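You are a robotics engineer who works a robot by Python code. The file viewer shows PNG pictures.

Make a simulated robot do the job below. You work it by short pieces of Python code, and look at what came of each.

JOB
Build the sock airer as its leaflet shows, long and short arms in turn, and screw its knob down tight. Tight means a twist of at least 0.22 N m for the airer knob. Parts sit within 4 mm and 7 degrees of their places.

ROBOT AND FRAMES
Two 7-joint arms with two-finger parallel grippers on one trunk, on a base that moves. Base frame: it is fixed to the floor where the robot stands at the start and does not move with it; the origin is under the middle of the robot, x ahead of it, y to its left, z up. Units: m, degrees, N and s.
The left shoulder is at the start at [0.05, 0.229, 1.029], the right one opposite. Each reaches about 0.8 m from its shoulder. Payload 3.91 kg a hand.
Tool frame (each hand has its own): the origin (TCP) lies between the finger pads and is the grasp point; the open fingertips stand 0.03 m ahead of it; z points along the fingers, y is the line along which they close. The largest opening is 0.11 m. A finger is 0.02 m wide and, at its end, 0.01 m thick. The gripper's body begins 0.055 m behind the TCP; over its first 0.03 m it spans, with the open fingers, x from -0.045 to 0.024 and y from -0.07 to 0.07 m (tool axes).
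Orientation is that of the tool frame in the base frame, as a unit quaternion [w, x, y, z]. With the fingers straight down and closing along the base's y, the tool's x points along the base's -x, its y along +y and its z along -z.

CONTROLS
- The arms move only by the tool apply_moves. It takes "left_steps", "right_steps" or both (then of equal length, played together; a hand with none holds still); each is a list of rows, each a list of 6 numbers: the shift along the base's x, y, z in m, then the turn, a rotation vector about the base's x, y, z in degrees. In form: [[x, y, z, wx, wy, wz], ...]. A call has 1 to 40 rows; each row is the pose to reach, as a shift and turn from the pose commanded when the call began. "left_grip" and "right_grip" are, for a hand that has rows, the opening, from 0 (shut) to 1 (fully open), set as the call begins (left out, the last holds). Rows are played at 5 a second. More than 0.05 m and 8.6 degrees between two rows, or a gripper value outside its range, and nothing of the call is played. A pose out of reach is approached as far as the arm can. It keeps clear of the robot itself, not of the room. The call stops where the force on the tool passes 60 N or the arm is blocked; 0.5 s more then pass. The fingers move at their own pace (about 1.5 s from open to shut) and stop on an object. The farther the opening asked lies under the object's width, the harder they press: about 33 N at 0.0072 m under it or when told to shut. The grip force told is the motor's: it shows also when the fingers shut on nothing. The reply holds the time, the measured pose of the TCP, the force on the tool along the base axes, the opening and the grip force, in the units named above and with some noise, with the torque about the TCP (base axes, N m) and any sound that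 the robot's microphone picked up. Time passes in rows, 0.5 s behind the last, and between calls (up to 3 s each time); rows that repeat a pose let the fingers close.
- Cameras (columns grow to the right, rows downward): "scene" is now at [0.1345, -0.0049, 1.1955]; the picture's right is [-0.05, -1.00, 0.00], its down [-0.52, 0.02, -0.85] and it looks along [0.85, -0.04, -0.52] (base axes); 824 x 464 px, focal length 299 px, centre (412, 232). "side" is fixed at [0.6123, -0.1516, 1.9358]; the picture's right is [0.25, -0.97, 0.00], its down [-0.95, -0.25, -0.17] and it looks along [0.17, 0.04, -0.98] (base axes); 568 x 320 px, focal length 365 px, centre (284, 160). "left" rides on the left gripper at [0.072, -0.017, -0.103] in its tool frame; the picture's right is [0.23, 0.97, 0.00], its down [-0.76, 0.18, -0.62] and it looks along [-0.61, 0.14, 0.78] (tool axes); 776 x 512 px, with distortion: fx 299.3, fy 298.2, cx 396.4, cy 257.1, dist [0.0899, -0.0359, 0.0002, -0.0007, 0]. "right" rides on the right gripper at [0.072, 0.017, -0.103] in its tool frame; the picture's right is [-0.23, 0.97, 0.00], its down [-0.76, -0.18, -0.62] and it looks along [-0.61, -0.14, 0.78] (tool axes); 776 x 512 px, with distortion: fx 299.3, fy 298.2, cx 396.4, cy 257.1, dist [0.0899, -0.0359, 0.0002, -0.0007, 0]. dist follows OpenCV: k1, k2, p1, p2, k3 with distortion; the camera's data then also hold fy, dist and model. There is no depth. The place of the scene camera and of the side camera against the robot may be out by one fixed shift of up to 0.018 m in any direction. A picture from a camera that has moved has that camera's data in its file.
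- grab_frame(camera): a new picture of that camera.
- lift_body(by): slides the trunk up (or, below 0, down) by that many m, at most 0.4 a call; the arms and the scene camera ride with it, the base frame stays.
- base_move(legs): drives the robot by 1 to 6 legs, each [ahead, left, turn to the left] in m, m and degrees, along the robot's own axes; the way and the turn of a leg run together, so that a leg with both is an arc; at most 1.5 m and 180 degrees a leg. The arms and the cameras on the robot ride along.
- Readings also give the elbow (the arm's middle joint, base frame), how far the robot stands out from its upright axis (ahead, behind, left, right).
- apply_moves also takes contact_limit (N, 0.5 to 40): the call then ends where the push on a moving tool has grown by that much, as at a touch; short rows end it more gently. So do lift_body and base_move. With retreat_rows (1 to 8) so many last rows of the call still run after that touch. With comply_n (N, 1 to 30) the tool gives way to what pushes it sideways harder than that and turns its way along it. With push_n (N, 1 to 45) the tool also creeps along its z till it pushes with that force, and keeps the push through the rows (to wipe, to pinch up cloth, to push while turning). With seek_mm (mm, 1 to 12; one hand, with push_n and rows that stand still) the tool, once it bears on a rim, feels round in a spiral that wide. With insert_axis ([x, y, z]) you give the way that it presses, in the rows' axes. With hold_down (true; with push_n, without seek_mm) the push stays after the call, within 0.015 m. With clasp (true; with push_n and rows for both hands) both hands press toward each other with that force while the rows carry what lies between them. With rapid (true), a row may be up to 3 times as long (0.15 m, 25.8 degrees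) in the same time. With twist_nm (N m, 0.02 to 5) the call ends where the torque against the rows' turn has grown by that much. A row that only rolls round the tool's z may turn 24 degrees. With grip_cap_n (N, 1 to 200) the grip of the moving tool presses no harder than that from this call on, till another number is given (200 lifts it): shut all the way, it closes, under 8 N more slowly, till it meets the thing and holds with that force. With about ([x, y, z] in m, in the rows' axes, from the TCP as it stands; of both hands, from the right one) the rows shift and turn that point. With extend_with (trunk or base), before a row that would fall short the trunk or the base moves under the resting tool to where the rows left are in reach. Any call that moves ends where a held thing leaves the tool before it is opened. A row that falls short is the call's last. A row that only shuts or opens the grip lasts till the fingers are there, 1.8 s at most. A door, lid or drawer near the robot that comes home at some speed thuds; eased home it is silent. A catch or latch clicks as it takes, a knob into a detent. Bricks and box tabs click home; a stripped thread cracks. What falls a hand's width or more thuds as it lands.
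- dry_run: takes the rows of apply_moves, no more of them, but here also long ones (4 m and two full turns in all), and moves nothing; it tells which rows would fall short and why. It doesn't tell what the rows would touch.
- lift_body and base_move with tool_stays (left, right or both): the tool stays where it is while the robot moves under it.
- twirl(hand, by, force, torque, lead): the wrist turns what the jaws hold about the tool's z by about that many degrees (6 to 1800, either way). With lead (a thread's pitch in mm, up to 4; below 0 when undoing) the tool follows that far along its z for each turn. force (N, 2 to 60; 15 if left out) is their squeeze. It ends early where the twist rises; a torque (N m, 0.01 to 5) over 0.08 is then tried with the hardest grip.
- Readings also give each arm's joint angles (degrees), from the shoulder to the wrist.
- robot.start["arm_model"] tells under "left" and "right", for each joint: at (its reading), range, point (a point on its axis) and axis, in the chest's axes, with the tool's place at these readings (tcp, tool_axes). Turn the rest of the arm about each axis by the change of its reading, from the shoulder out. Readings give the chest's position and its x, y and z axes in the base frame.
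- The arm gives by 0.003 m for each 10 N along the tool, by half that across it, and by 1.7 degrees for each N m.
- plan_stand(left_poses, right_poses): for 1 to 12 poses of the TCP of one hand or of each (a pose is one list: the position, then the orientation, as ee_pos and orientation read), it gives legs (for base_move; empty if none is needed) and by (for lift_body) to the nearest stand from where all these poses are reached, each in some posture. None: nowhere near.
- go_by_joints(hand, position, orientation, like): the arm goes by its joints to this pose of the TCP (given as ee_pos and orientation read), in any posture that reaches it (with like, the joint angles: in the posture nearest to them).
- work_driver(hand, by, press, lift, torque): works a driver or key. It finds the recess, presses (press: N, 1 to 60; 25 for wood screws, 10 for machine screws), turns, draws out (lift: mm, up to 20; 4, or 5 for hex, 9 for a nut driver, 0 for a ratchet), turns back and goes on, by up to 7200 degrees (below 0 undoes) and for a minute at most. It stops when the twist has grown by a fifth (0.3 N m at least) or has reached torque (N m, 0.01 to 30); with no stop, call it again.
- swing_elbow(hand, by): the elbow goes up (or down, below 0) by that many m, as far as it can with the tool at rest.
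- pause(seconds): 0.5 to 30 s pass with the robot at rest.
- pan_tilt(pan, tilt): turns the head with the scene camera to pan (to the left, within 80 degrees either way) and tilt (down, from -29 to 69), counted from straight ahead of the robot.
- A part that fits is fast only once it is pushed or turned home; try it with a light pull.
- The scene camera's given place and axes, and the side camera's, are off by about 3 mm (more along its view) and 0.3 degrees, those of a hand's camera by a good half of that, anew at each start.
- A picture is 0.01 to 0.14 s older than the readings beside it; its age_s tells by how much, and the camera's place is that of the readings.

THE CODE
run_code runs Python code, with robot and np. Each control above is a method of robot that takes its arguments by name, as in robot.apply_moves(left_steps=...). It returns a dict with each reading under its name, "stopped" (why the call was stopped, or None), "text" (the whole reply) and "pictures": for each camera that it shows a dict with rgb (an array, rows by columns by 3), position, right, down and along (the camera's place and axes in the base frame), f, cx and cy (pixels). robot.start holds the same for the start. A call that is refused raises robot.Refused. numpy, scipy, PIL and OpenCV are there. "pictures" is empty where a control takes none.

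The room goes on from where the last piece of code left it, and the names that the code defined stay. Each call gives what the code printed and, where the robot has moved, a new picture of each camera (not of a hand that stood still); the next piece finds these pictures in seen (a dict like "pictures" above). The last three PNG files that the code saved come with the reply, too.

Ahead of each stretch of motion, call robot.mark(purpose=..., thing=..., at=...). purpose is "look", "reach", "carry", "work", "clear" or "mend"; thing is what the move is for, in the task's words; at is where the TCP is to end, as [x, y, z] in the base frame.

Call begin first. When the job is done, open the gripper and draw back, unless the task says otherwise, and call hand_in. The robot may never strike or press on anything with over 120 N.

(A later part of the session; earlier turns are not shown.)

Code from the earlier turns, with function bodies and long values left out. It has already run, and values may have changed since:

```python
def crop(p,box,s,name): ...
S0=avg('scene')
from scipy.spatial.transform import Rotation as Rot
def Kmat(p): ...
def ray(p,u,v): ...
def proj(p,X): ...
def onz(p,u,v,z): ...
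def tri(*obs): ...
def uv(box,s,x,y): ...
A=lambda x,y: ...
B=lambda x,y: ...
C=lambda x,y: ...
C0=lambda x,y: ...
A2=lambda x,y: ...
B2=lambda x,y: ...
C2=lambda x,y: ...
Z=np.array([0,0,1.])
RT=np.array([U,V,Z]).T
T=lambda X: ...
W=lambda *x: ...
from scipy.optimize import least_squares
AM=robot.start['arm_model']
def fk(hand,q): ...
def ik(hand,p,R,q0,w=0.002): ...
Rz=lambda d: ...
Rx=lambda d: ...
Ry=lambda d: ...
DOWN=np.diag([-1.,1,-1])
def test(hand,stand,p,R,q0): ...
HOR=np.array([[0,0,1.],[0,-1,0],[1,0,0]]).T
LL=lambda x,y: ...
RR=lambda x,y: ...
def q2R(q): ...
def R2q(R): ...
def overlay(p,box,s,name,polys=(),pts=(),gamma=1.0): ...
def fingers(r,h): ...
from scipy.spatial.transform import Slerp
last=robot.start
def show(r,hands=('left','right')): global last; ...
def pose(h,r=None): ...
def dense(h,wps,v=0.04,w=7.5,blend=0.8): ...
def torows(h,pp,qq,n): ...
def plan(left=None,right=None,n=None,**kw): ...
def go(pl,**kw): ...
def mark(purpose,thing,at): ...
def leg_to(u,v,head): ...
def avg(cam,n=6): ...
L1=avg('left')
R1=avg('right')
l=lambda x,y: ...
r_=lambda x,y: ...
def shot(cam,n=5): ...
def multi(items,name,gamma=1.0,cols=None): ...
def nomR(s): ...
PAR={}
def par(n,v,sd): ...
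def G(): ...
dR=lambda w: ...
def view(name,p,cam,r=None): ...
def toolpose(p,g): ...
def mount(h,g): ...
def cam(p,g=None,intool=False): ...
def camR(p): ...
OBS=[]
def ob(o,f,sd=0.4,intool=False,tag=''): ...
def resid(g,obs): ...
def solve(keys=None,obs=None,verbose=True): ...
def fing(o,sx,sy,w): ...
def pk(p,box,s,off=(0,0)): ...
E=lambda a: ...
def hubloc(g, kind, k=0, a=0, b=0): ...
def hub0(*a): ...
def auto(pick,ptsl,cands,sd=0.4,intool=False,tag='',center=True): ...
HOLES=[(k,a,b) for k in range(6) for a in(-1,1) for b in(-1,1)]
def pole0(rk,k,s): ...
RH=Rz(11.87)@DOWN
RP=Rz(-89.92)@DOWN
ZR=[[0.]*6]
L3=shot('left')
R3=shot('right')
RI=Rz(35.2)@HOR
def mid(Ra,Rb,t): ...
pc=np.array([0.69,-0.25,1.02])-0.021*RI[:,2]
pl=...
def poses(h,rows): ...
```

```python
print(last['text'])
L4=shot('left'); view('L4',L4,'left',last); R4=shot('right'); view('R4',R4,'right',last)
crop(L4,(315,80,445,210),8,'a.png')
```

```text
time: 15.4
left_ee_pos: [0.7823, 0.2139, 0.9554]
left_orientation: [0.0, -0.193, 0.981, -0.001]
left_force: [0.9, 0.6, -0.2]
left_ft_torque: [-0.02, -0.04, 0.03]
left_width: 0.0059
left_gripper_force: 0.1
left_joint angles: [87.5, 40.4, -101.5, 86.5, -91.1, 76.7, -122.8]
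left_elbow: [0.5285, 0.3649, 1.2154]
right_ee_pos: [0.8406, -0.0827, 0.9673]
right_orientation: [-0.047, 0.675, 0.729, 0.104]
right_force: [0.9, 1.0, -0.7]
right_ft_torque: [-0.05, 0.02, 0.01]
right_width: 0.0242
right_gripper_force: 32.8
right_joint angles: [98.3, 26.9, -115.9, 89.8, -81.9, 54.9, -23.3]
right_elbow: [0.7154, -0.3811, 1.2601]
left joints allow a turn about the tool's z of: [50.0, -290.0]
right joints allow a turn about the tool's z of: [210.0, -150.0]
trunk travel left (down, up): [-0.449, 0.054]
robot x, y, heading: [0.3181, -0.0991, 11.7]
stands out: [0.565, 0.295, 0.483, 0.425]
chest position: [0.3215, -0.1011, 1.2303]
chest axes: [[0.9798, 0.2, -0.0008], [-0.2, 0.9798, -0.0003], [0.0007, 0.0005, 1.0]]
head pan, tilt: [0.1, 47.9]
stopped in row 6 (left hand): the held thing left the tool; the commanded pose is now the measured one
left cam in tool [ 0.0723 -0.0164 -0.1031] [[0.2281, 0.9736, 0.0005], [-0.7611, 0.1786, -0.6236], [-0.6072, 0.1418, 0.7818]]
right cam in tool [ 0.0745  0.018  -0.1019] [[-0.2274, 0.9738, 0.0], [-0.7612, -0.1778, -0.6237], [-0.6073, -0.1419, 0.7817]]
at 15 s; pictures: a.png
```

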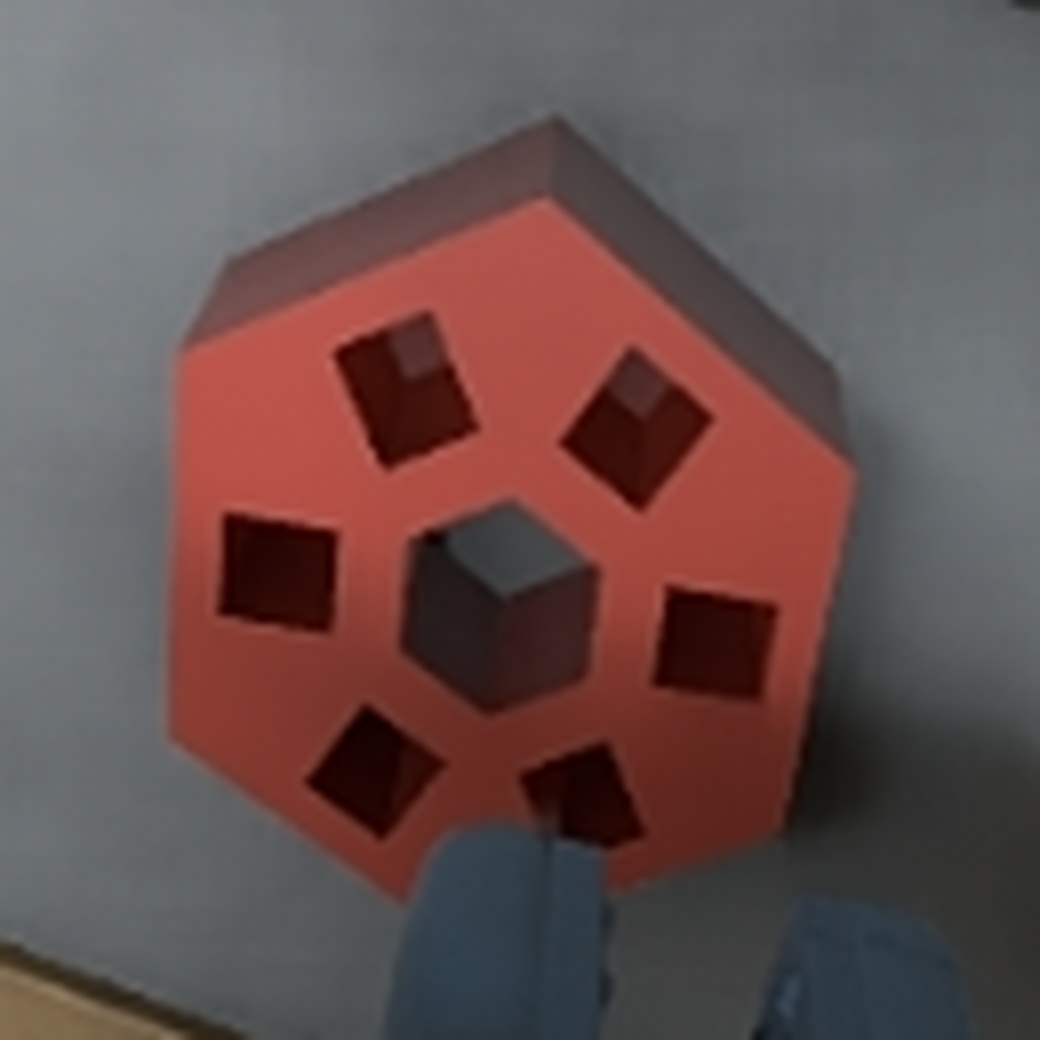

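```python
def hubn(key):
    return lambda *a:(lambda g:np.array([g[key][0],g[key][1],g['zt']+g['hubdim'][1]])+Rz(g[key][2])@hubloc(g,*a))
par('hubB',[0.8205,0.0475,12],np.array([.01,.01,5])); par('hubC',[0.816,0.053,16],np.array([.01,.01,8]))
hB=hubn('hubB');hC=hubn('hubC')
f=pk(L3,(320,120),6)
off=auto(f,[(594,230),(924,546),(765,888),(385,978),(64,764),(106,378)],[hB('top',k) for k in range(6)],0.3,tag='hubtop')
auto(f,[(571,77),(165,209),(842,352)],[hB('bot',k) for k in range(6)],0.4,tag='hubbot',center=off)
auto(f,[(301,384),(431,345),(476,479),(353,514),(676,398),(764,482),(657,577),(568,497),(675,648),(806,677),(765,769),(640,744),(581,795),(609,888),(506,914),(471,823),(303,743),(390,807),(306,880),(219,818),(157,546),(290,573),(270,675),(136,648)],[hB('hole',*x) for x in HOLES],0.3,tag='hole')
f=pk(L4,(315,80),8)
off=auto(f,[(511,499),(600,567),(586,676),(491,716),(399,646),(406,539)],[hC('bore',k) for k in range(6)],0.4,tag='bore')
auto(f,[(548,194),(858,467),(782,830),(168,736),(178,355)],[hC('top',k) for k in range(6)],0.3,tag='hubtop',center=off)
auto(f,[(556,113),(228,261),(836,365)],[hC('bot',k) for k in range(6)],0.4,tag='hubbot',center=off)
auto(f,[(331,353),(432,309),(481,430),(386,471),(634,344),(716,417),(640,513),(558,441),(666,586),(779,603),(760,703),(652,685),(365,702),(446,765),(382,843),(303,780),(224,511),(341,530),(333,635),(216,615)],[hC('hole',*x) for x in HOLES],0.3,tag='hole',center=off)
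# arm tip seen from R3,R4
solve()
```

```text
rms 1.11 [('L3', 'hole', array([-1. , -0.5])), ('L3', 'hole', array([-1.1,  0.2])), ('L3', 'hole', array([ 1. , -0.2])), ('L3', 'hole', array([-0.3, -1.1])), ('L3', 'hole', array([-1. ,  0.2])), ('L3', 'hole', array([ 1.1, -0.5])), ('L3', 'hole', array([0.5, 0.9]))]
m_left [-0.0018 -0.0006  0.0006 -0.1392 -0.0048 -0.0055] +- [0.0004 0.0003 0.0006 0.0897 0.1017 0.0736]
m_right [-0.0007 -0.0018 -0.0015 -0.0553  0.0791 -0.0895] +- [0.0004 0.0003 0.0007 0.1039 0.1374 0.0825]
m_scene [-0.0005  0.0016 -0.0011 -0.1723 -0.08   -0.1225] +- [0.0027 0.0029 0.0039 0.2528 0.1988 0.2011]
m_side [ 0.0004 -0.0004 -0.0008  0.0478  0.0418 -0.0082] +- [0.0028 0.0028 0.0038 0.2151 0.2003 0.1636]
shift [-0.0113  0.0049 -0.0146] +- [0.0039 0.0034 0.0039]
pad [0.0096 0.0009 0.03  ] +- [0.0001 0.0002 0.0005]
zt [0.8179] +- [0.0013]
hub [ 0.82    0.0491 11.8499] +- [0.0005 0.0006 0.1494]
hubdim [0.0325 0.0308 0.0095 0.0191 0.0047] +- [0.0002 0.0004 0.0001 0.0001 0.    ]
pole [ 0.8386 -0.0691  0.0778] +- [0.0005 0.0007 0.1306]
poledim [0.0125 0.0092 0.2382 0.0363 0.039  0.055 ] +- [0.0001 0.0002 0.0011 0.0003 0.004  0.0006]
hubB [ 0.8207  0.0471 12.2689] +- [0.0007 0.0006 0.1479]
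hubC [ 0.8173  0.0521 15.6141] +- [0.0008 0.0007 0.1659]
at 15 s; pictures: none, as the robot has not moved
```

```python
RH=Rz(15.6)@DOWN
mark('mend','airer hub',[0.8173,0.0521,0.853])
go(plan(left=[([0.8173,0.0521,0.895],RH,0.010),([0.8173,0.0521,0.853],RH,0.014)]),left_grip=0.72)
go(dict(left_steps=ZR),left_grip=0)
L5=shot('left'); view('L5',L5,'left',last)
```

```text
t 18.4 stopped: None
  left T [0.8165 0.0519 0.8533] x [-0.964 -0.264  0.004] z [-0.004 -0.    -1.   ] F [-0.2  1.  -0.2] M [-0.02 -0.04  0.  ] w 0.0789 0.3 q [76.6, 33.2, -103.6, 74.6, -95.6, 67.1, -121.4]
  right T [ 0.8099 -0.239   0.9673] x [0.1   0.973 0.207] z [ 0.112  0.196 -0.974] F [ 0.2  0.6 -0.5] M [-0.03 -0.04 -0.03] w 0.0242 32.5 q [98.2, 26.9, -115.9, 89.7, -81.9, 55.0, -23.4]
   left joints allow a turn about the tool's z of : [50.0, -290.0]
t 19.6 stopped: None
  left T [0.8164 0.0519 0.8549] x [-0.964 -0.266 -0.004] z [ 0.004  0.    -1.   ] F [ 0.8 -0.1  0.7] M [-0.02 -0.01  0.02] w 0.0555 33.6 q [76.7, 33.4, -103.7, 75.1, -96.0, 66.8, -120.9]
  right T [ 0.8099 -0.239   0.9673] x [0.1   0.973 0.207] z [ 0.112  0.196 -0.974] F [-0.3  0.2 -1. ] M [-0.03  0.01  0.02] w 0.0242 32.9 q [98.2, 26.9, -115.9, 89.7, -81.9, 55.0, -23.4]
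   left_mean force : [0.04, -0.08, 0.02]
   right_mean force : [-0.16, 0.32, -1.25]
   left joints allow a turn about the tool's z of : [50.0, -290.0]
left cam in tool [ 0.0731 -0.0178 -0.1023] [[0.2286, 0.9735, 0.0011], [-0.7624, 0.1797, -0.6216], [-0.6053, 0.1412, 0.7833]]
at 20 s; pictures: scene, left, side
```

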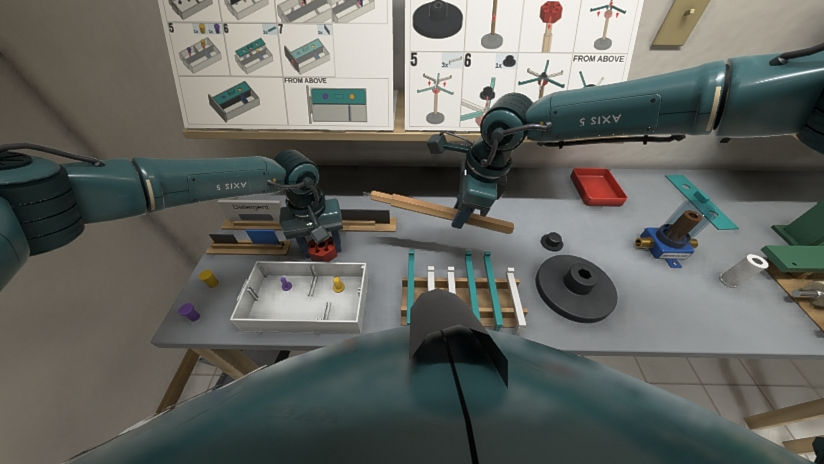

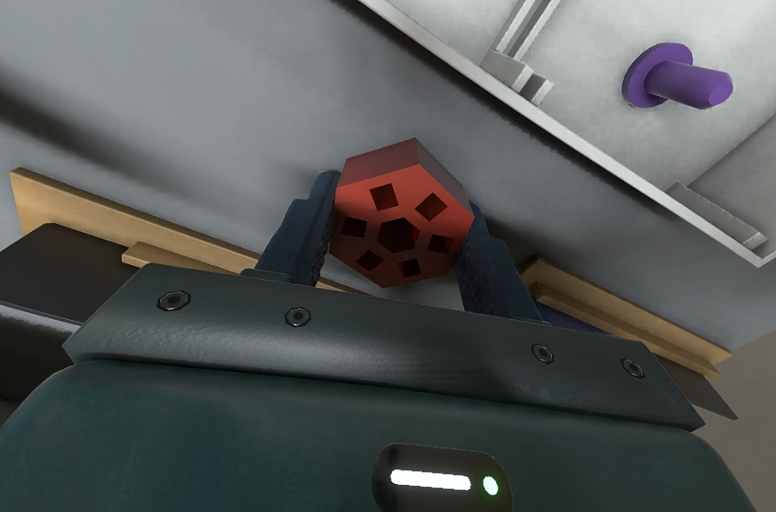

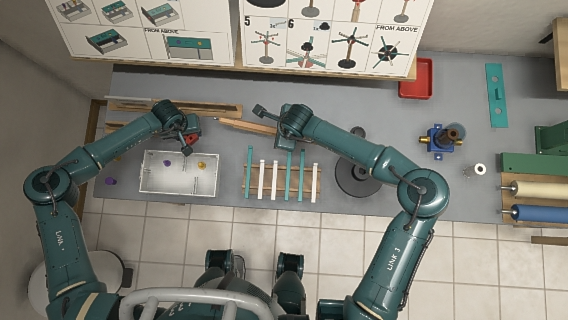

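```python
mark('carry','airer pole and hub',np.array([0.734,-0.4776,0.945])-0.021*RI[:,2])
pl=plan(right=[([0.785,-0.252,1.003],mid(RP,RI,0.27)),(pc,RI)],left=[([0.8165,0.052,0.885],RH,0.008),([0.80,0.055,0.95],RH,0.02),([0.72,0.065,1.0],Rz(5.2)@DOWN,0.022)])
print(len(pl['left_steps']))
go(pl)
print(T(last['right_elbow']),last['stands out'])
```

```text
15
t 23.5 stopped: None
  left T [0.7187 0.0666 0.999 ] x [-0.995 -0.096  0.005] z [-0.004 -0.004 -1.   ] F [ 0.3 -0.2 -0.2] M [-0.04 -0.    0.02] w 0.0555 32.6 q [93.1, 52.6, -101.4, 111.0, -91.3, 80.9, -116.8]
  right T [ 0.6735 -0.2599  1.0194] x [0.001 0.    1.   ] z [ 0.816  0.578 -0.001] F [ 0.3 -0.8 -1.3] M [ 0.02 -0.    0.  ] w 0.0242 32.8 q [-20.3, 30.5, -19.7, 135.1, -163.8, 13.4, 3.6]
   left joints allow a turn about the tool's z of : [50.0, -290.0]
   right joints allow a turn about the tool's z of : [140.0, -170.0]
[ 0.2725 -0.5411  0.9693] [0.473, 0.295, 0.529, 0.448]
at 23 s; pictures: scene, right, left, side
```

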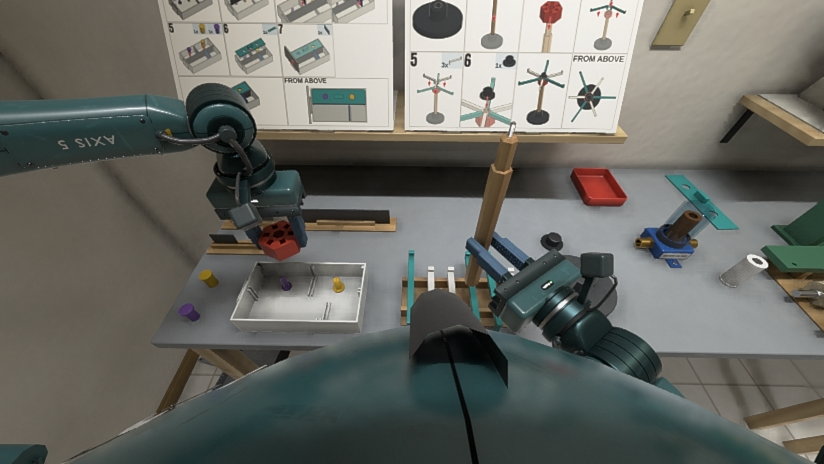

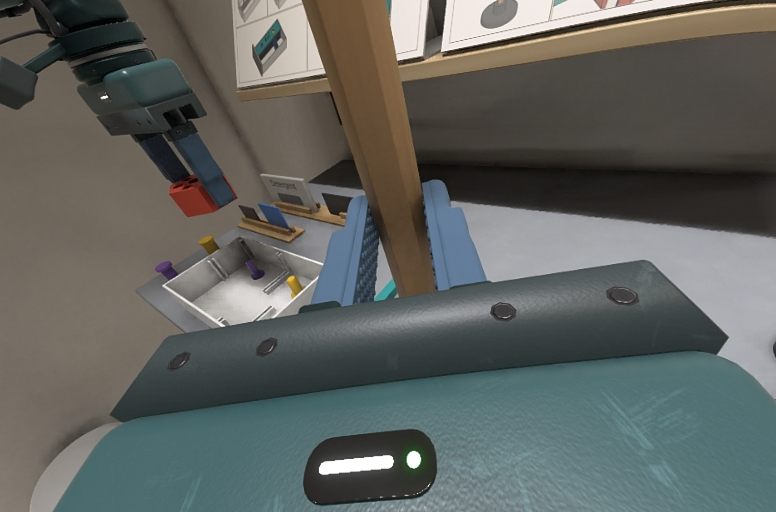

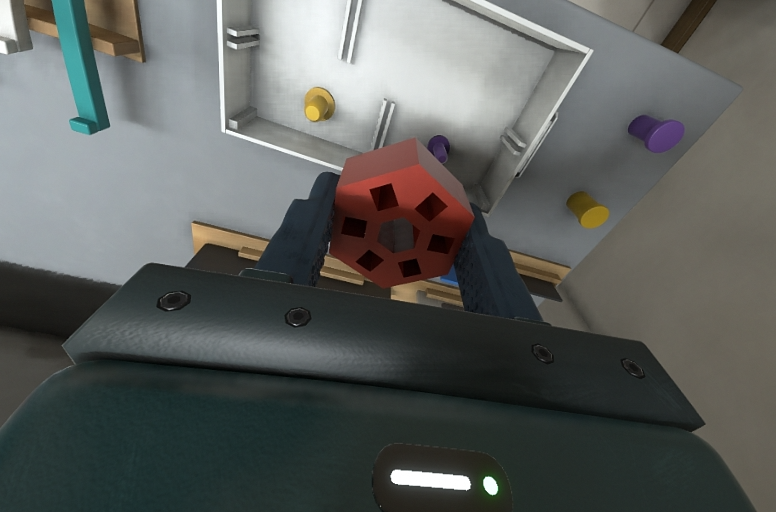

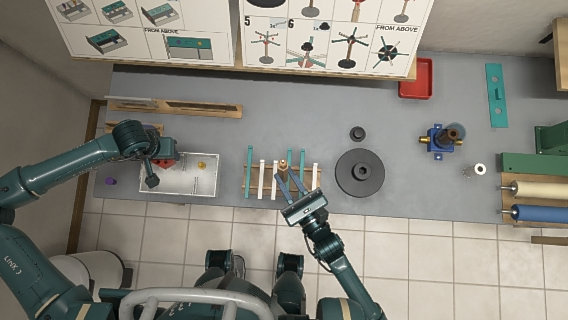

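```python
S5=shot('scene');D5=shot('side');R5=shot('right');L6=shot('left')
view('S5',S5,'scene');view('D5',D5,'side');view('R5',R5,'right',last);view('L6',L6,'left',last)
lg=leg_to(0.295,-0.535,10.8); print(lg)
show(robot.base_move(legs=[lg])); print(last['robot x, y, heading'],T(last['chest position']))
L7=shot('left');R7=shot('right');S7=shot('scene');D7=shot('side')
view('L7',L7,'left',last);view('R7',R7,'right',last);view('S7',S7,'scene');view('D7',D7,'side')
```

```text
right cam in tool [ 0.0704  0.0157 -0.1039] [[-0.2253, 0.9743, -0.0003], [-0.7619, -0.1763, -0.6233], [-0.6073, -0.1402, 0.782]]
left cam in tool [ 0.0726 -0.0169 -0.1031] [[0.2287, 0.9735, -0.0005], [-0.7596, 0.1781, -0.6256], [-0.6089, 0.1435, 0.7802]]
[-0.0018653014315194514, -0.37805023404203536, -0.8999999999999986]
t 27.2 stopped: None
  left T [ 0.7217 -0.3195  0.9998] x [-0.997 -0.08   0.002] z [-0.002  0.    -1.   ] F [-0.2 -0.7 -0.8] M [-0.02 -0.05  0.03] w 0.0555 32.6 q [93.1, 52.6, -101.4, 111.0, -91.3, 80.9, -116.7]
  right T [ 0.6711 -0.6472  1.0198] x [0.003 0.001 1.   ] z [ 0.826  0.563 -0.003] F [-0.3 -0.3 -1.1] M [ 0.03 -0.01  0.02] w 0.0242 32.8 q [-20.2, 30.6, -19.7, 135.1, -163.7, 13.3, 3.6]
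[0.3925, -0.4743, 10.7] [ 0.2934 -0.5396  1.2291]
left cam in tool [ 0.0734 -0.0168 -0.1037] [[0.2289, 0.9735, 0.0008], [-0.7613, 0.1795, -0.6231], [-0.6067, 0.142, 0.7822]]
right cam in tool [ 0.0708  0.0154 -0.1048] [[-0.2273, 0.9738, 0.0029], [-0.7629, -0.1762, -0.622], [-0.6052, -0.1436, 0.783]]
at 27 s; pictures: scene, right, left, side
```

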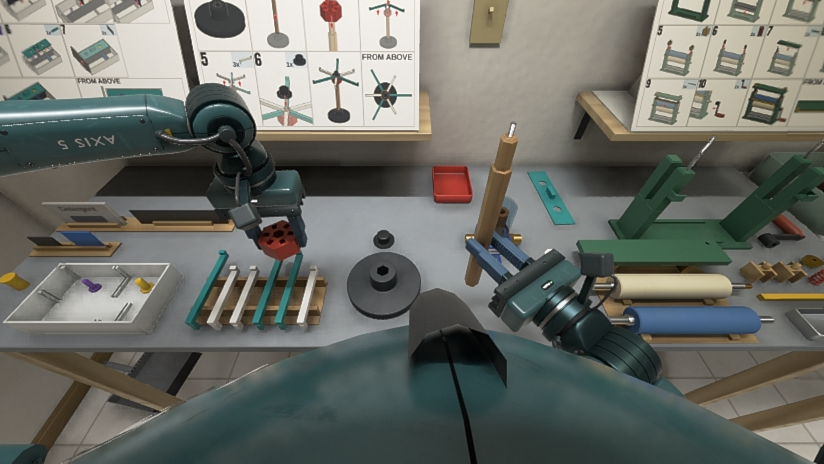

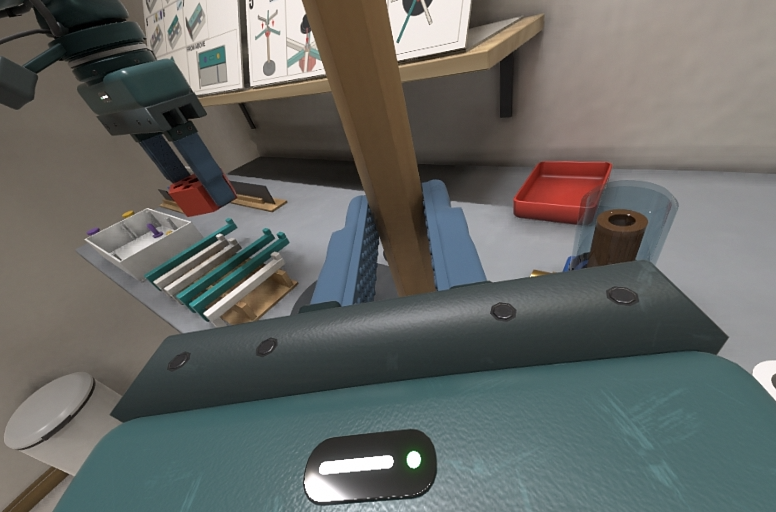

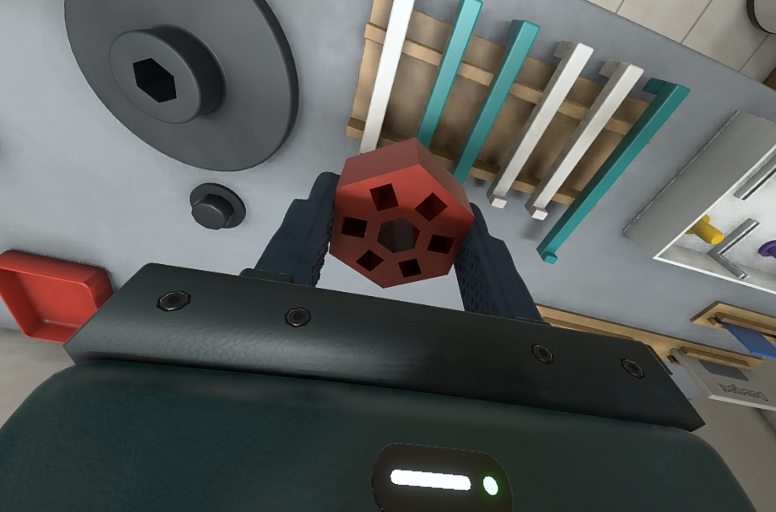

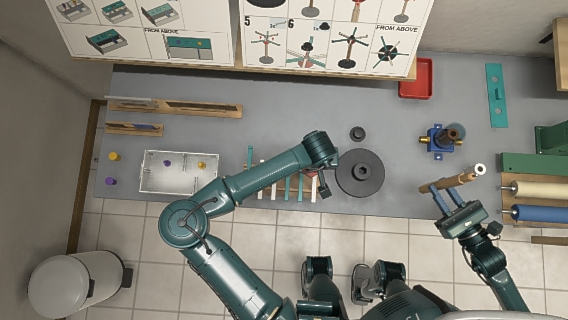

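```python
multi([(L7,(120,45,190,115),9),(S7,(365,255,400,290),18),(L1,(116,48,151,83),18),(R1,(322,123,357,158),18)],'a.png',0.6,2)
multi([(S7,(480,115,540,185),9),(S7,(450,225,510,295),9),(D7,(410,170,450,205),14),(D5,(265,150,305,185),14)],'b.png',0.8,2)
multi([(R7,(280,0,520,310),3.5)],'c.png',0.7)
```

```text
at 27 s; pictures: a.png, b.png, c.png
```

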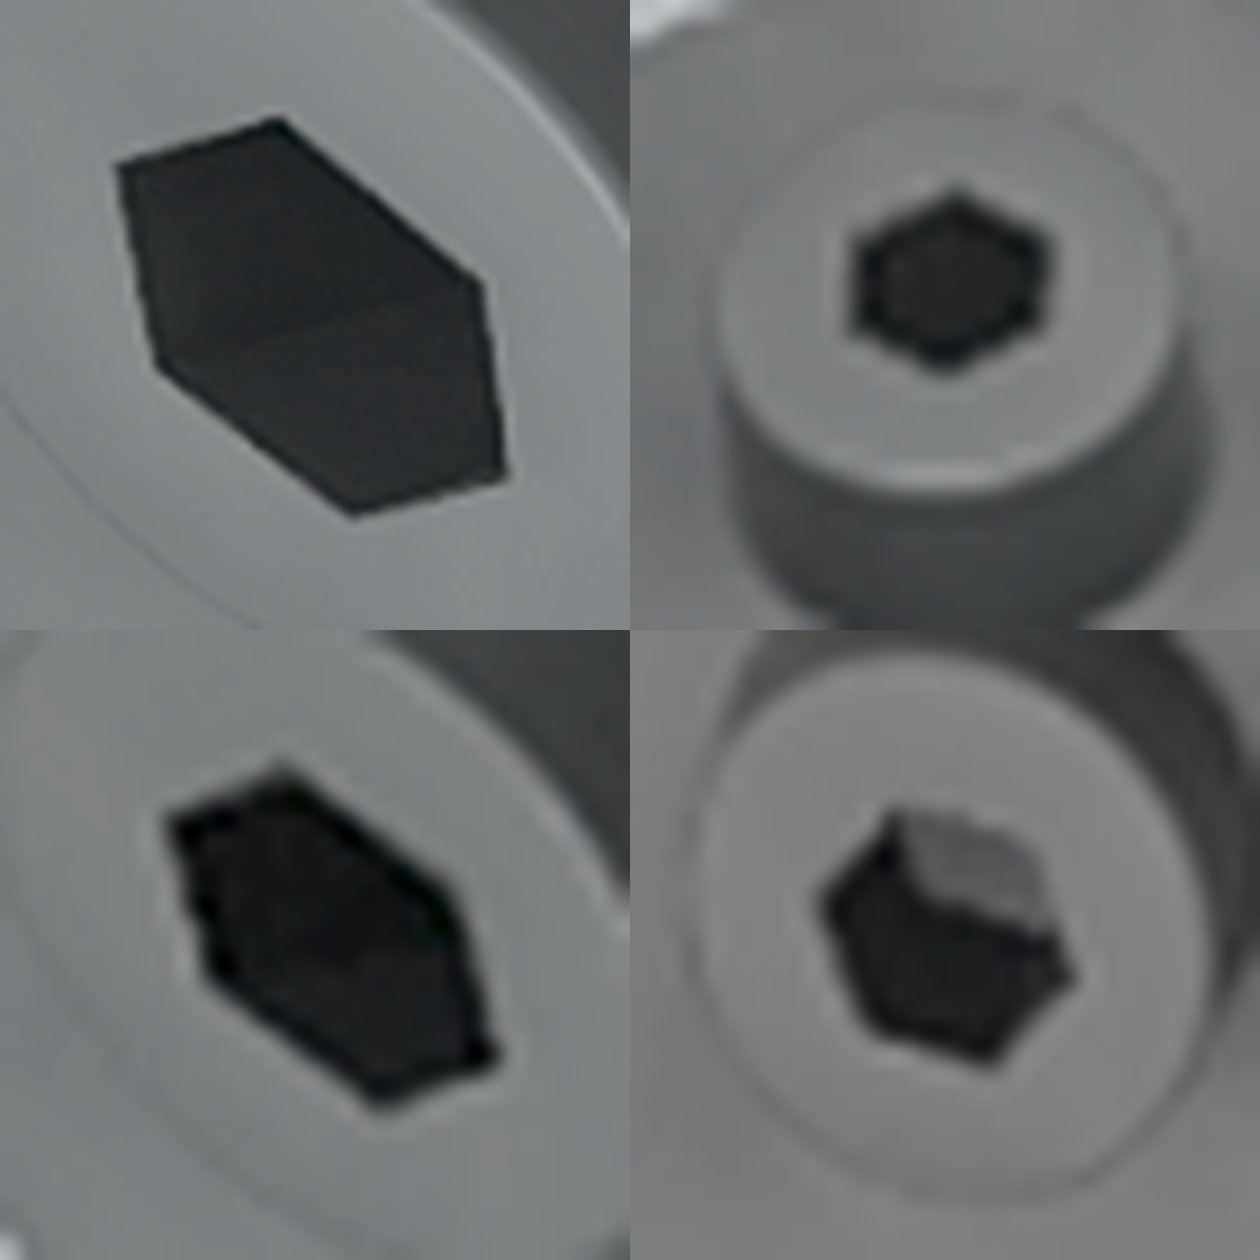

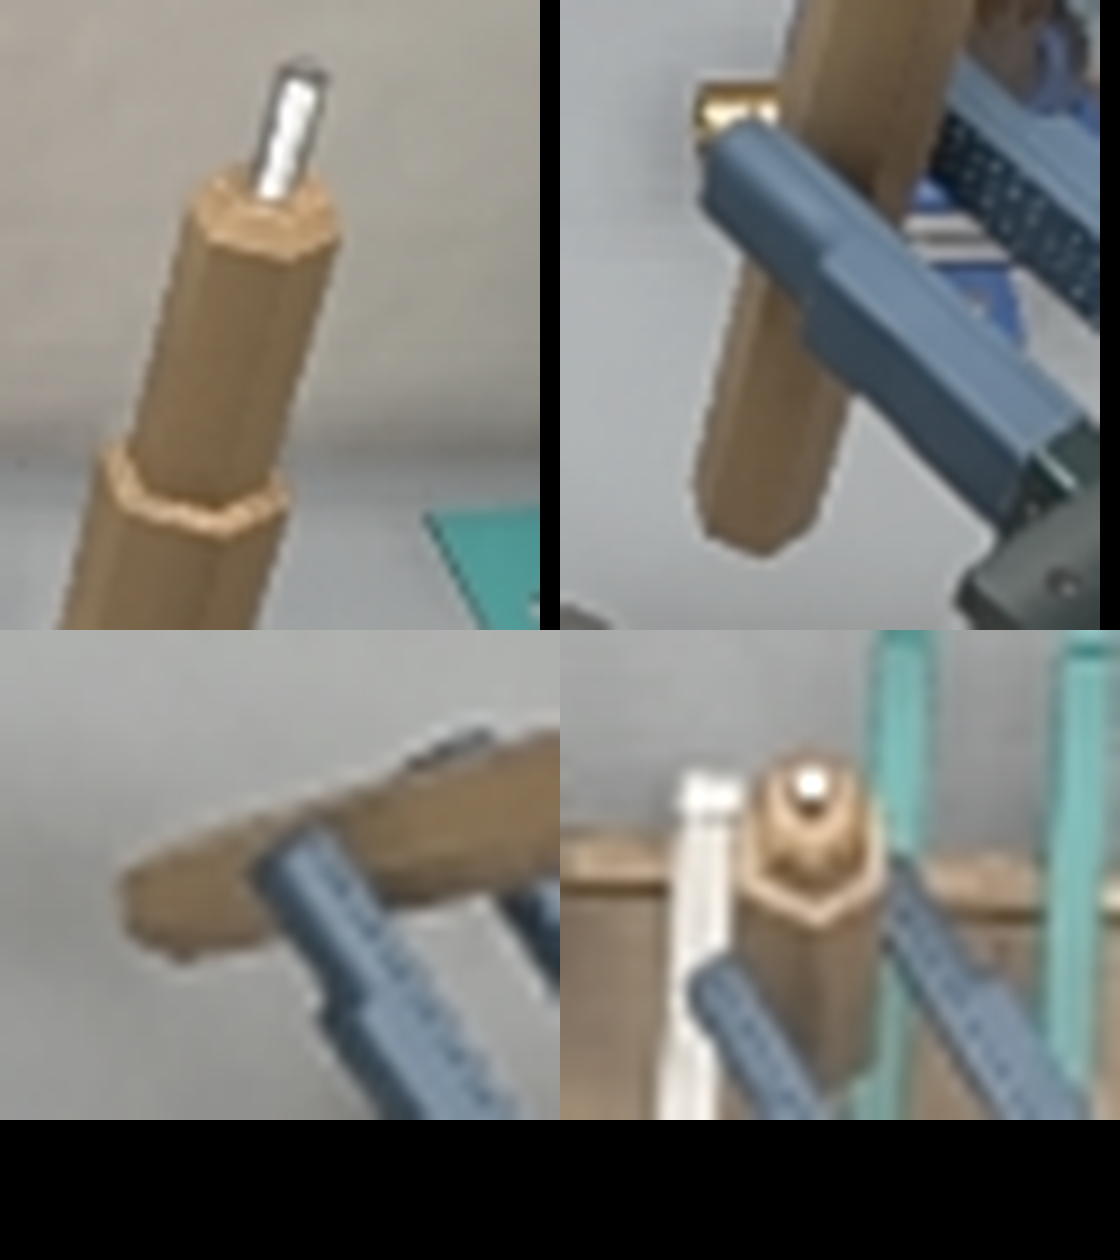

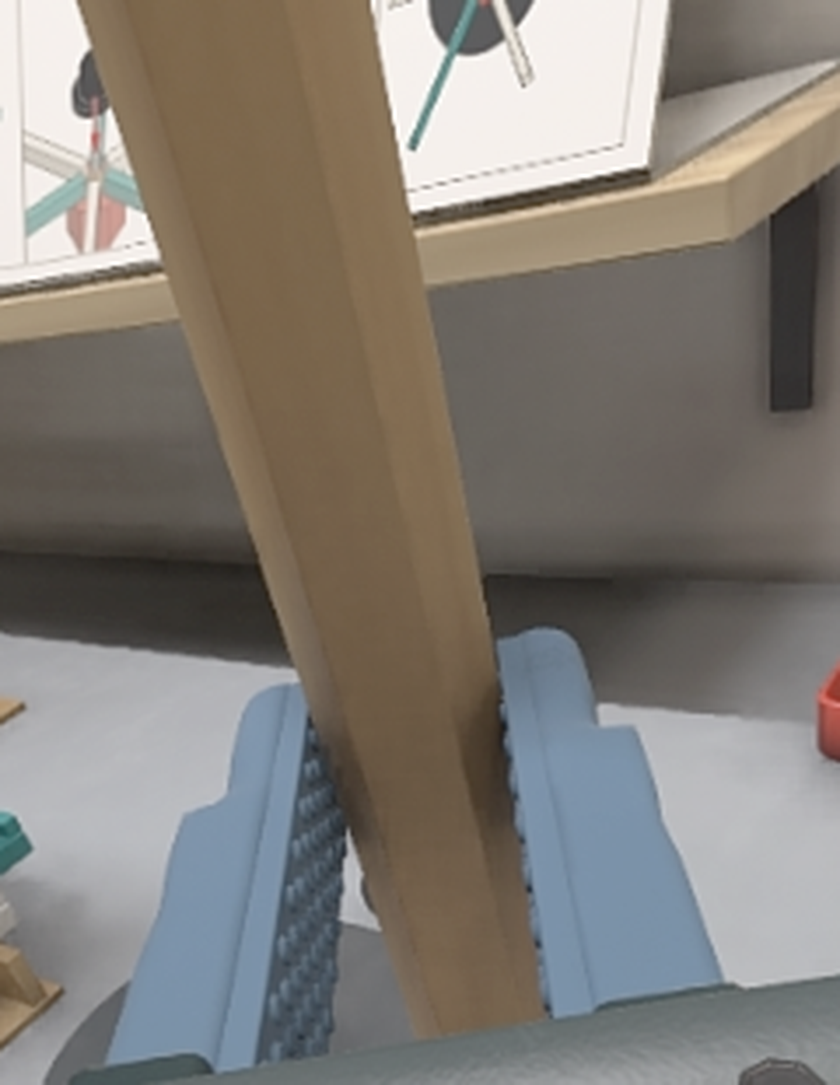

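```python
g=G()
par('sock',[0.734,-0.4776,0.873,5.2,0.013],np.array([.01,.01,.01,5,.002]))
sk=lambda k:(lambda g:g['sock'][:3]+g['sock'][4]*E(g['sock'][3]+60*k))
SK=[sk(k) for k in range(6)]
auto(pk(L7,(120,45),9),[(114,164),(280,115),(483,283),(509,478),(354,522),(154,365)],SK,0.3,tag='sock')
auto(pk(S7,(365,255),18,(630,0)),[(957,183),(1056,236),(1046,329),(946,381),(846,331),(851,234)],SK,0.3,tag='sock')
auto(pk(L1,(116,48),18,(0,630)),[(160,817),(285,763),(455,885),(504,1062),(385,1115),(205,978)],SK,0.3,tag='sock')
auto(pk(R1,(322,123),18,(630,630)),[(890,803),(1030,838),(1080,978),(995,1072),(866,1034),(813,905)],SK,0.3,tag='sock')
OBS[:]=[(o if o[6]!='socket' else (*o[:3],lambda g:g['sock'][:3],*o[4:])) for o in OBS]; PAR.pop('p_socket')
pt,Rt=toolpose(R3,g)
PL=np.array([[0,1.,0],[0,0,1],[1,0,0]]).T
Rw=Rz(g['pole'][2])@np.array([[1.,0,0],[0,0,-1],[0,1,0]]).T
s_=Rt.T@(pole0('0',0,'s')(g)[0]-pt); w_=np.degrees(Rot.from_matrix(Rt.T@Rw@PL.T).as_rotvec()); print(s_,w_)
par('pin',[s_[0],0,s_[2],w_[0],w_[1],0],np.array([.001,.0002,.001,.5,.2,.15]))
def poleloc(g,rk,k,s):
    d=g['poledim']; r={'R':d[0],'r':d[1],'0':0}[rk]
    return np.array([r*E(60*k)+Z*{'b':-d[2],'s':0,'c':d[3],'t':d[4],'e':d[5]}[x] for x in s])
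def pin(*a): return lambda g:g['pin'][:3]+poleloc(g,*a)@(dR(g['pin'][3:])@PL).T
def pinw(vw,*a):
    def f(g):
        pt,Rt=toolpose(vw,g); return pt+pin(*a)(g)@Rt.T
    return f
f=pk(R3,(280,0),3.5)
for q,k in [((76,2),3),((124,2),4),((286,2),5),((371,2),0),((296,670),3),((412,1030),3),((441,1030),4),((518,1018),5),((494,630),0),((345,720),4),((432,640),5)]: ob(f(*q),pin('R',k,'bs'),0.5,True,'pinline')
f=pk(S7,(480,115),9); ob(f(305,70),pinw(R7,'0',0,'e'),0.5,tag='stud')
off=auto(f,[(102,452),(118,510),(222,537),(293,502)],[pinw(R7,'R',k,'s') for k in range(6)] and [(lambda k:lambda g:pinw(R7,'R',k,'s')(g)[0])(k) for k in range(6)],0.5,tag='sh')
ob(pk(D5,(265,150),14,(560,630))(812,783),pinw(R5,'0',0,'e'),0.4,tag='stud')
solve(); print(PAR['v_R7'][0],PAR['v_R5'][0],PAR['v_L7'][0],PAR['v_S7'][0])
g=G()
def polewire(vw,g): return [pinw(vw,'R',k,'bs')(g) for k in range(6)]+[np.array([pinw(vw,rk,k,s)(g)[0] for k in range(7)]) for rk,s in ('Rb','Rs','rc')]+[pinw(vw,'0',0,'te')(g)]
overlay(cam(S7),(450,115,540,295),6,'a.png',polewire(R7,g)); overlay(cam(D7),(405,155,495,205),12,'b.png',polewire(R7,g))
```

```text
[ 0.1302 -0.0011  0.022 ] [0.4416 0.0448 0.2199]
rms 1.06 [('L3', 'hole', array([-1. , -0.5])), ('L3', 'hole', array([-1.1,  0.2])), ('L3', 'hole', array([ 1. , -0.2])), ('L3', 'hole', array([-0.3, -1.1])), ('L3', 'hole', array([-1. ,  0.1])), ('L3', 'hole', array([ 1.1, -0.5])), ('L3', 'hole', array([0.5, 0.9]))]
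m_left [-0.0017 -0.0006  0.0008 -0.1292 -0.0363 -0.0127] +- [0.0003 0.0003 0.0006 0.0885 0.098  0.0714]
m_right [-0.0007 -0.0017 -0.0012 -0.0233  0.0458 -0.0578] +- [0.0004 0.0003 0.0006 0.0998 0.127  0.0652]
m_scene [-0.0007  0.001  -0.0012 -0.2594  0.0266 -0.3062] +- [0.0026 0.0026 0.0032 0.2028 0.1676 0.1586]
m_side [ 0.0007 -0.0004  0.0002  0.009   0.0899 -0.0097] +- [0.0026 0.0026 0.0036 0.1927 0.1898 0.1587]
shift [-0.0103  0.0063 -0.0136] +- [0.0029 0.0028 0.0033]
pad [0.0096 0.0008 0.0301] +- [0.0001 0.0002 0.0005]
zt [0.8178] +- [0.0011]
hub [ 0.8202  0.0491 11.8529] +- [0.0005 0.0005 0.1485]
hubdim [0.0325 0.0308 0.0095 0.0191 0.0047] +- [0.0002 0.0003 0.0001 0.0001 0.    ]
pole [ 0.8387 -0.069   0.0368] +- [0.0005 0.0007 0.1258]
poledim [0.0126 0.0092 0.2384 0.0363 0.039  0.055 ] +- [0.0001 0.0002 0.0011 0.0003 0.004  0.0004]
hubB [ 0.8207  0.0471 12.2803] +- [0.0007 0.0006 0.1468]
hubC [ 0.8173  0.0521 15.6242] +- [0.0007 0.0006 0.165 ]
sock [ 0.7337 -0.4772  0.8749  0.9627  0.0129] +- [0.0007 0.0006 0.0013 0.3037 0.0001]
pin [ 0.1299 -0.0001  0.0205 -0.0077  0.0361  0.0016] +- [0.0009 0.0002 0.0009 0.4367 0.1863 0.0829]
[-0.0001 -0.0002 -0.0001  0.0131 -0.0081 -0.0033] [-0.     -0.     -0.      0.0007 -0.0019  0.0001] [-0.0001 -0.0001 -0.0002  0.0103  0.0054  0.0183] [ 0.      0.0002  0.0001 -0.0023  0.0017  0.0305]
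at 27 s; pictures: a.png, b.png
```

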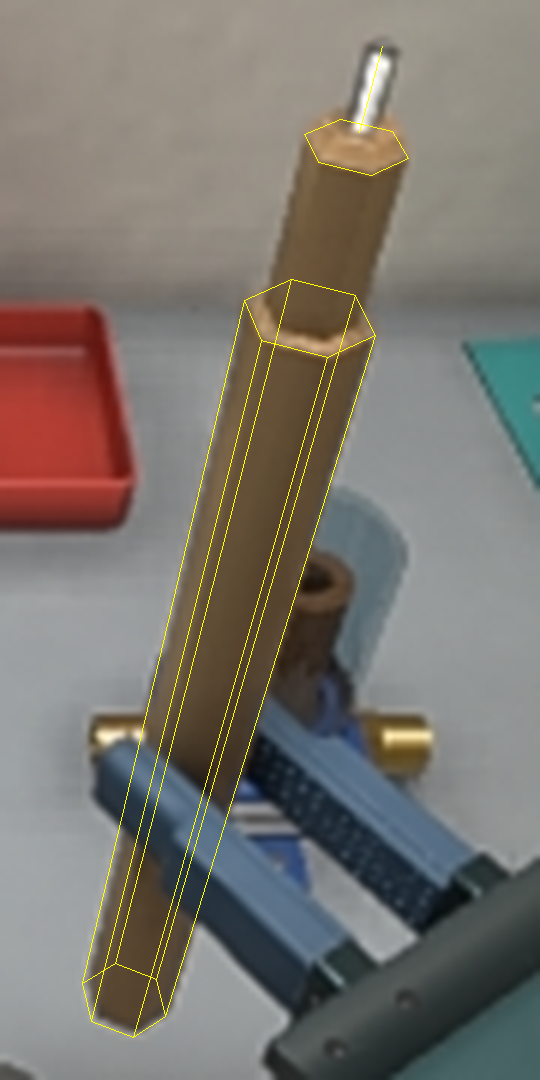

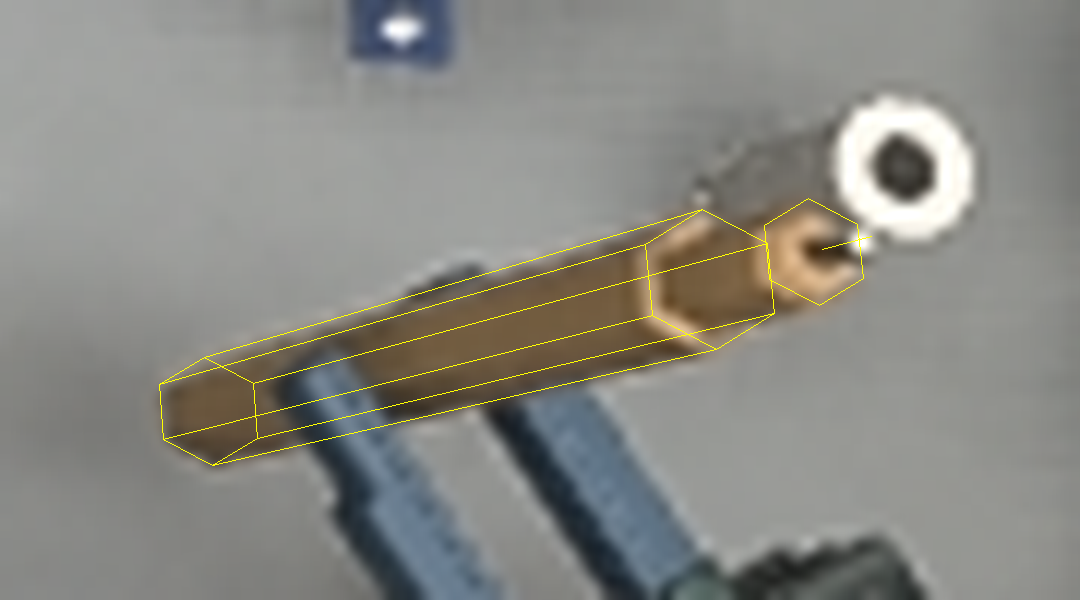

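```python
RI=Rz(31.0)@HOR
ph=np.array([0.7337,-0.4772,0.993])-0.0207*RI[:,2]
pl=plan(right=[(ph+[0,0,0.018],RI,0.03),(ph,RI,0.012)])
chk=plan(right=[(ph+[0,0,0.018],RI,0.03),(ph-[0,0,0.06],RI,0.012)])
d=robot.dry_run(**chk); print(d['text'])
if 'every row' in d['text']:
    mark('carry','airer pole',ph-[0,0,0.05]); go(pl); print(T(last['right_elbow']))
    L8=shot('left');R8=shot('right');S8=shot('scene');D8=shot('side')
    view('L8',L8,'left',last);view('R8',R8,'right',last);view('S8',S8,'scene');view('D8',D8,'side')
    g=G(); sw=[np.array([sk(k)(g) for k in range(7)])]
    overlay(cam(L8),(70,30,200,130),9,'a.png',polewire(R8,g)+sw,gamma=0.7); multi([(L8,(70,30,200,130),9)],'b.png',0.7)
    overlay(cam(D8),(345,145,415,195),16,'c.png',polewire(R8,g)+sw,gamma=0.7)
```

```text
right hand would fall short: row 5, 6, 7, 8, 9, 10, 11, 12, 13, 14, 15, 16 (row 5: the arm would meet the robot's body; short by 0.016 m and 0.0 degrees; another posture of the arm reaches the last pose; with extend_with the robot looks for a place from which the rows are in reach)
at 27 s; pictures: scene, side
```

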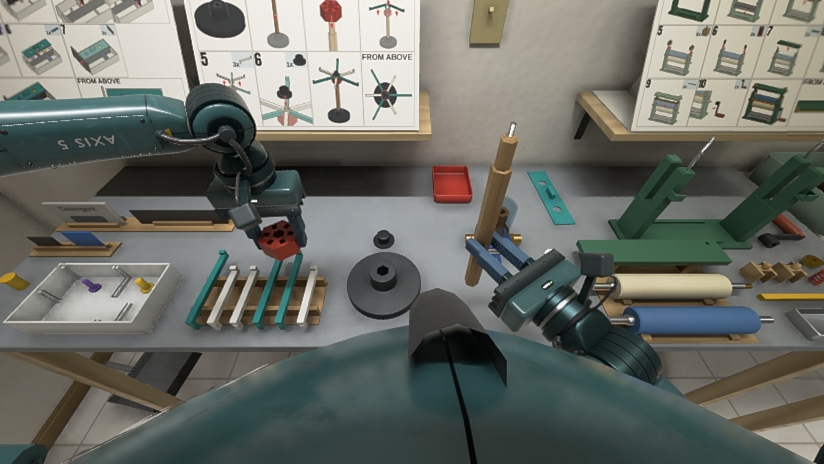

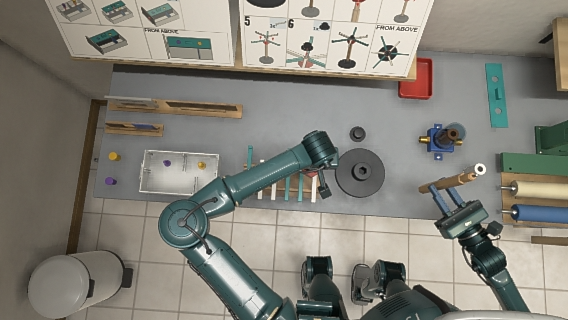

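```python
def chest(r=None):
    r=r or last; return T(r['chest position']),RT.T@np.array(r['chest axes']).T
def ikw(hand,p,R,q0,fix=None):
    c,Rc=chest(); rg=np.array(AM[hand]['range']); p_=Rc.T@(p-c); R_=Rc.T@R
    def f(q):
        a,b,_=fk(hand,q); return np.r_[(a-p_)*100,Rot.from_matrix(b@R_.T).as_rotvec()*20,(q-q0)*0.001,0 if fix is None else q[fix[0]]-fix[1]]
    s=least_squares(f,np.array(q0,float)); a,b,pts=fk(hand,s.x); return s.x.round(0),round(float(np.linalg.norm(a-p_)),4),(c+Rc@pts[3]).round(3)
q0=np.array(last['right_joint angles'])
for nm,p_,R_ in (('now',*pose('right')),('hover',ph,RI),('in',ph-[0,0,.055],RI)):
    for j3 in (-10,-20,-30,-40,-50,-60,-70,-85): print(nm,ikw('right',p_,R_,q0,(2,j3)))
for nm,wps in dict(fwd=[([0.73,-0.63,1.03],RI,0.03),(ph+[0,0,0.018],RI,0.03),(ph-[0,0,0.06],RI,0.012)],
   yaw=[([0.70,-0.58,1.02],Rz(55)@HOR,0.03),(ph+[0,0,0.018],Rz(45)@HOR,0.03),(ph,RI,0.012),(ph-[0,0,0.06],RI,0.012)],
   up=[([0.70,-0.60,1.07],Rz(35)@HOR,0.03),(ph+[0,0,0.06],RI,0.03),(ph-[0,0,0.06],RI,0.012)],
   pitch=[([0.70,-0.60,1.03],Rz(31)@Ry(15)@HOR,0.03),(ph+[0,0,0.02],RI,0.03),(ph-[0,0,0.06],RI,0.012)],
   pitch2=[([0.70,-0.62,1.03],Rz(31)@Ry(-15)@HOR,0.03),(ph+[0,0,0.02],RI,0.03),(ph-[0,0,0.06],RI,0.012)]).items():
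    print(nm,robot.dry_run(**plan(right=wps))['text'])
```

```text
now (array([ -24.,   14.,  -10.,  135., -127.,   25.,  -42.]), 0.0, array([ 0.235, -0.837,  0.945]))
now (array([ -19.,   31.,  -20.,  135., -165.,   14.,    5.]), 0.0, array([ 0.269, -0.92 ,  0.968]))
now (array([ -13.,   42.,  -30.,  135., -211.,   16.,   58.]), 0.0, array([ 0.306, -0.97 ,  0.995]))
now (array([  -5.,   50.,  -40.,  135., -229.,   22.,   81.]), 0.0, array([ 0.338, -0.998,  1.019]))
now (array([   4.,   55.,  -50.,  135.,  124.,   28., -269.]), 0.0, array([ 0.365, -1.015,  1.04 ]))
now (array([  12.,   59.,  -60.,  135., -599.,   33.,  458.]), 0.0, array([ 0.388, -1.025,  1.059]))
now (array([  21.,   61.,  -70.,  135., -241.,   38.,  102.]), 0.0, array([ 0.408, -1.03 ,  1.075]))
now (array([  35.,   62.,  -85.,  135., -422.,  -44.,  287.]), 0.0, array([ 0.435, -1.034,  1.097]))
hover (array([ -29.,  -46.,  -10.,  114., -130.,   42.,  -97.]), 0.0, array([ 0.258, -0.544,  1.032]))
hover (array([ -22.,  -26.,  -20.,  114., -138.,   27.,  -72.]), 0.0, array([ 0.256, -0.624,  0.968]))
hover (array([ -14.,  -10.,  -30.,  114., -168.,   18.,  -27.]), 0.0, array([ 0.284, -0.705,  0.93 ]))
hover (array([  -5.,    3.,  -40.,  114., -206.,   20.,   24.]), 0.0, array([ 0.328, -0.77 ,  0.919]))
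hover (array([   4.,   12.,  -50.,  114., -223.,   28.,   51.]), 0.0, array([ 0.374, -0.818,  0.924]))
hover (array([  13.,   18.,  -60.,  114., -229.,   36.,   66.]), 0.0, array([ 0.419, -0.849,  0.939]))
hover (array([  23.,   22.,  -70.,  114., -231.,   44.,   76.]), 0.0, array([ 0.46, -0.87,  0.96]))
hover (array([  37.,   25.,  -85.,  114., -230.,   54.,   88.]), 0.0, array([ 0.516, -0.884,  0.999]))
in (array([ -24.,  -33.,  -10.,  105., -115.,   32., -102.]), 0.0, array([ 0.256, -0.595,  0.986]))
in (array([ -20.,  -19.,  -20.,  105., -118.,   18.,  -85.]), 0.0, array([ 0.262, -0.661,  0.949]))
in (array([ -14.,   -6.,  -30.,  105., -156.,    7.,  -36.]), 0.0, array([ 0.287, -0.725,  0.927]))
in (array([  -6.,    4.,  -40.,  105.,  -51.,  -11., -131.]), 0.0, array([ 0.322, -0.778,  0.919]))
in (array([   1.,   12.,  -50.,  105., -244.,   21.,   71.]), 0.0, array([ 0.362, -0.818,  0.923]))
in (array([  10.,   18.,  -60.,  105., -245.,   30.,   81.]), 0.0, array([ 0.402, -0.846,  0.934]))
in (array([  18.,   21.,  -70.,  105., -244.,   39.,   88.]), 0.0, array([ 0.441, -0.864,  0.95 ]))
in (array([  31.,   24.,  -85.,  105., -241.,   50.,   97.]), 0.0, array([ 0.495, -0.878,  0.981]))
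fwd right hand would fall short: row 6, 7, 8, 9, 10, 11, 12, 13, 14, 15, 16, 17 (row 6: the arm would meet the robot's body; short by 0.008 m and 0.0 degrees; another posture of the arm reaches the last pose; with extend_with the robot looks for a place from which the rows are in reach)
yaw right hand would fall short: row 8, 9, 10, 11, 12, 13, 14, 15, 16 (row 8: the arm would meet the robot's body; short by 0.008 m and 2.0 degrees; another posture of the arm reaches the last pose; with extend_with the robot looks for a place from which the rows are in reach)
up right hand would fall short: row 6, 7, 8, 9, 10, 11, 12, 13, 14, 15, 16, 17, 18, 19, 20 (row 6: the arm would meet the robot's body; short by 0.017 m and 1.0 degrees; another posture of the arm reaches the last pose; with extend_with the robot looks for a place from which the rows are in reach)
pitch right hand would fall short: row 4, 5, 6, 7, 8, 9, 10, 11, 12, 13, 14, 15, 16 (row 4: the arm would meet the robot's body; short by 0.005 m and 1.0 degrees; another posture of the arm reaches the last pose; with extend_with the robot looks for a place from which the rows are in reach)
pitch2 right hand would fall short: row 6, 7, 8, 9, 10, 11, 12, 13, 14, 15, 16, 17 (row 6: the arm would meet the robot's body; short by 0.01 m and 1.0 degrees; another posture of the arm reaches the last pose; with extend_with the robot looks for a place from which the rows are in reach)
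at 27 s; pictures: scene, side
```

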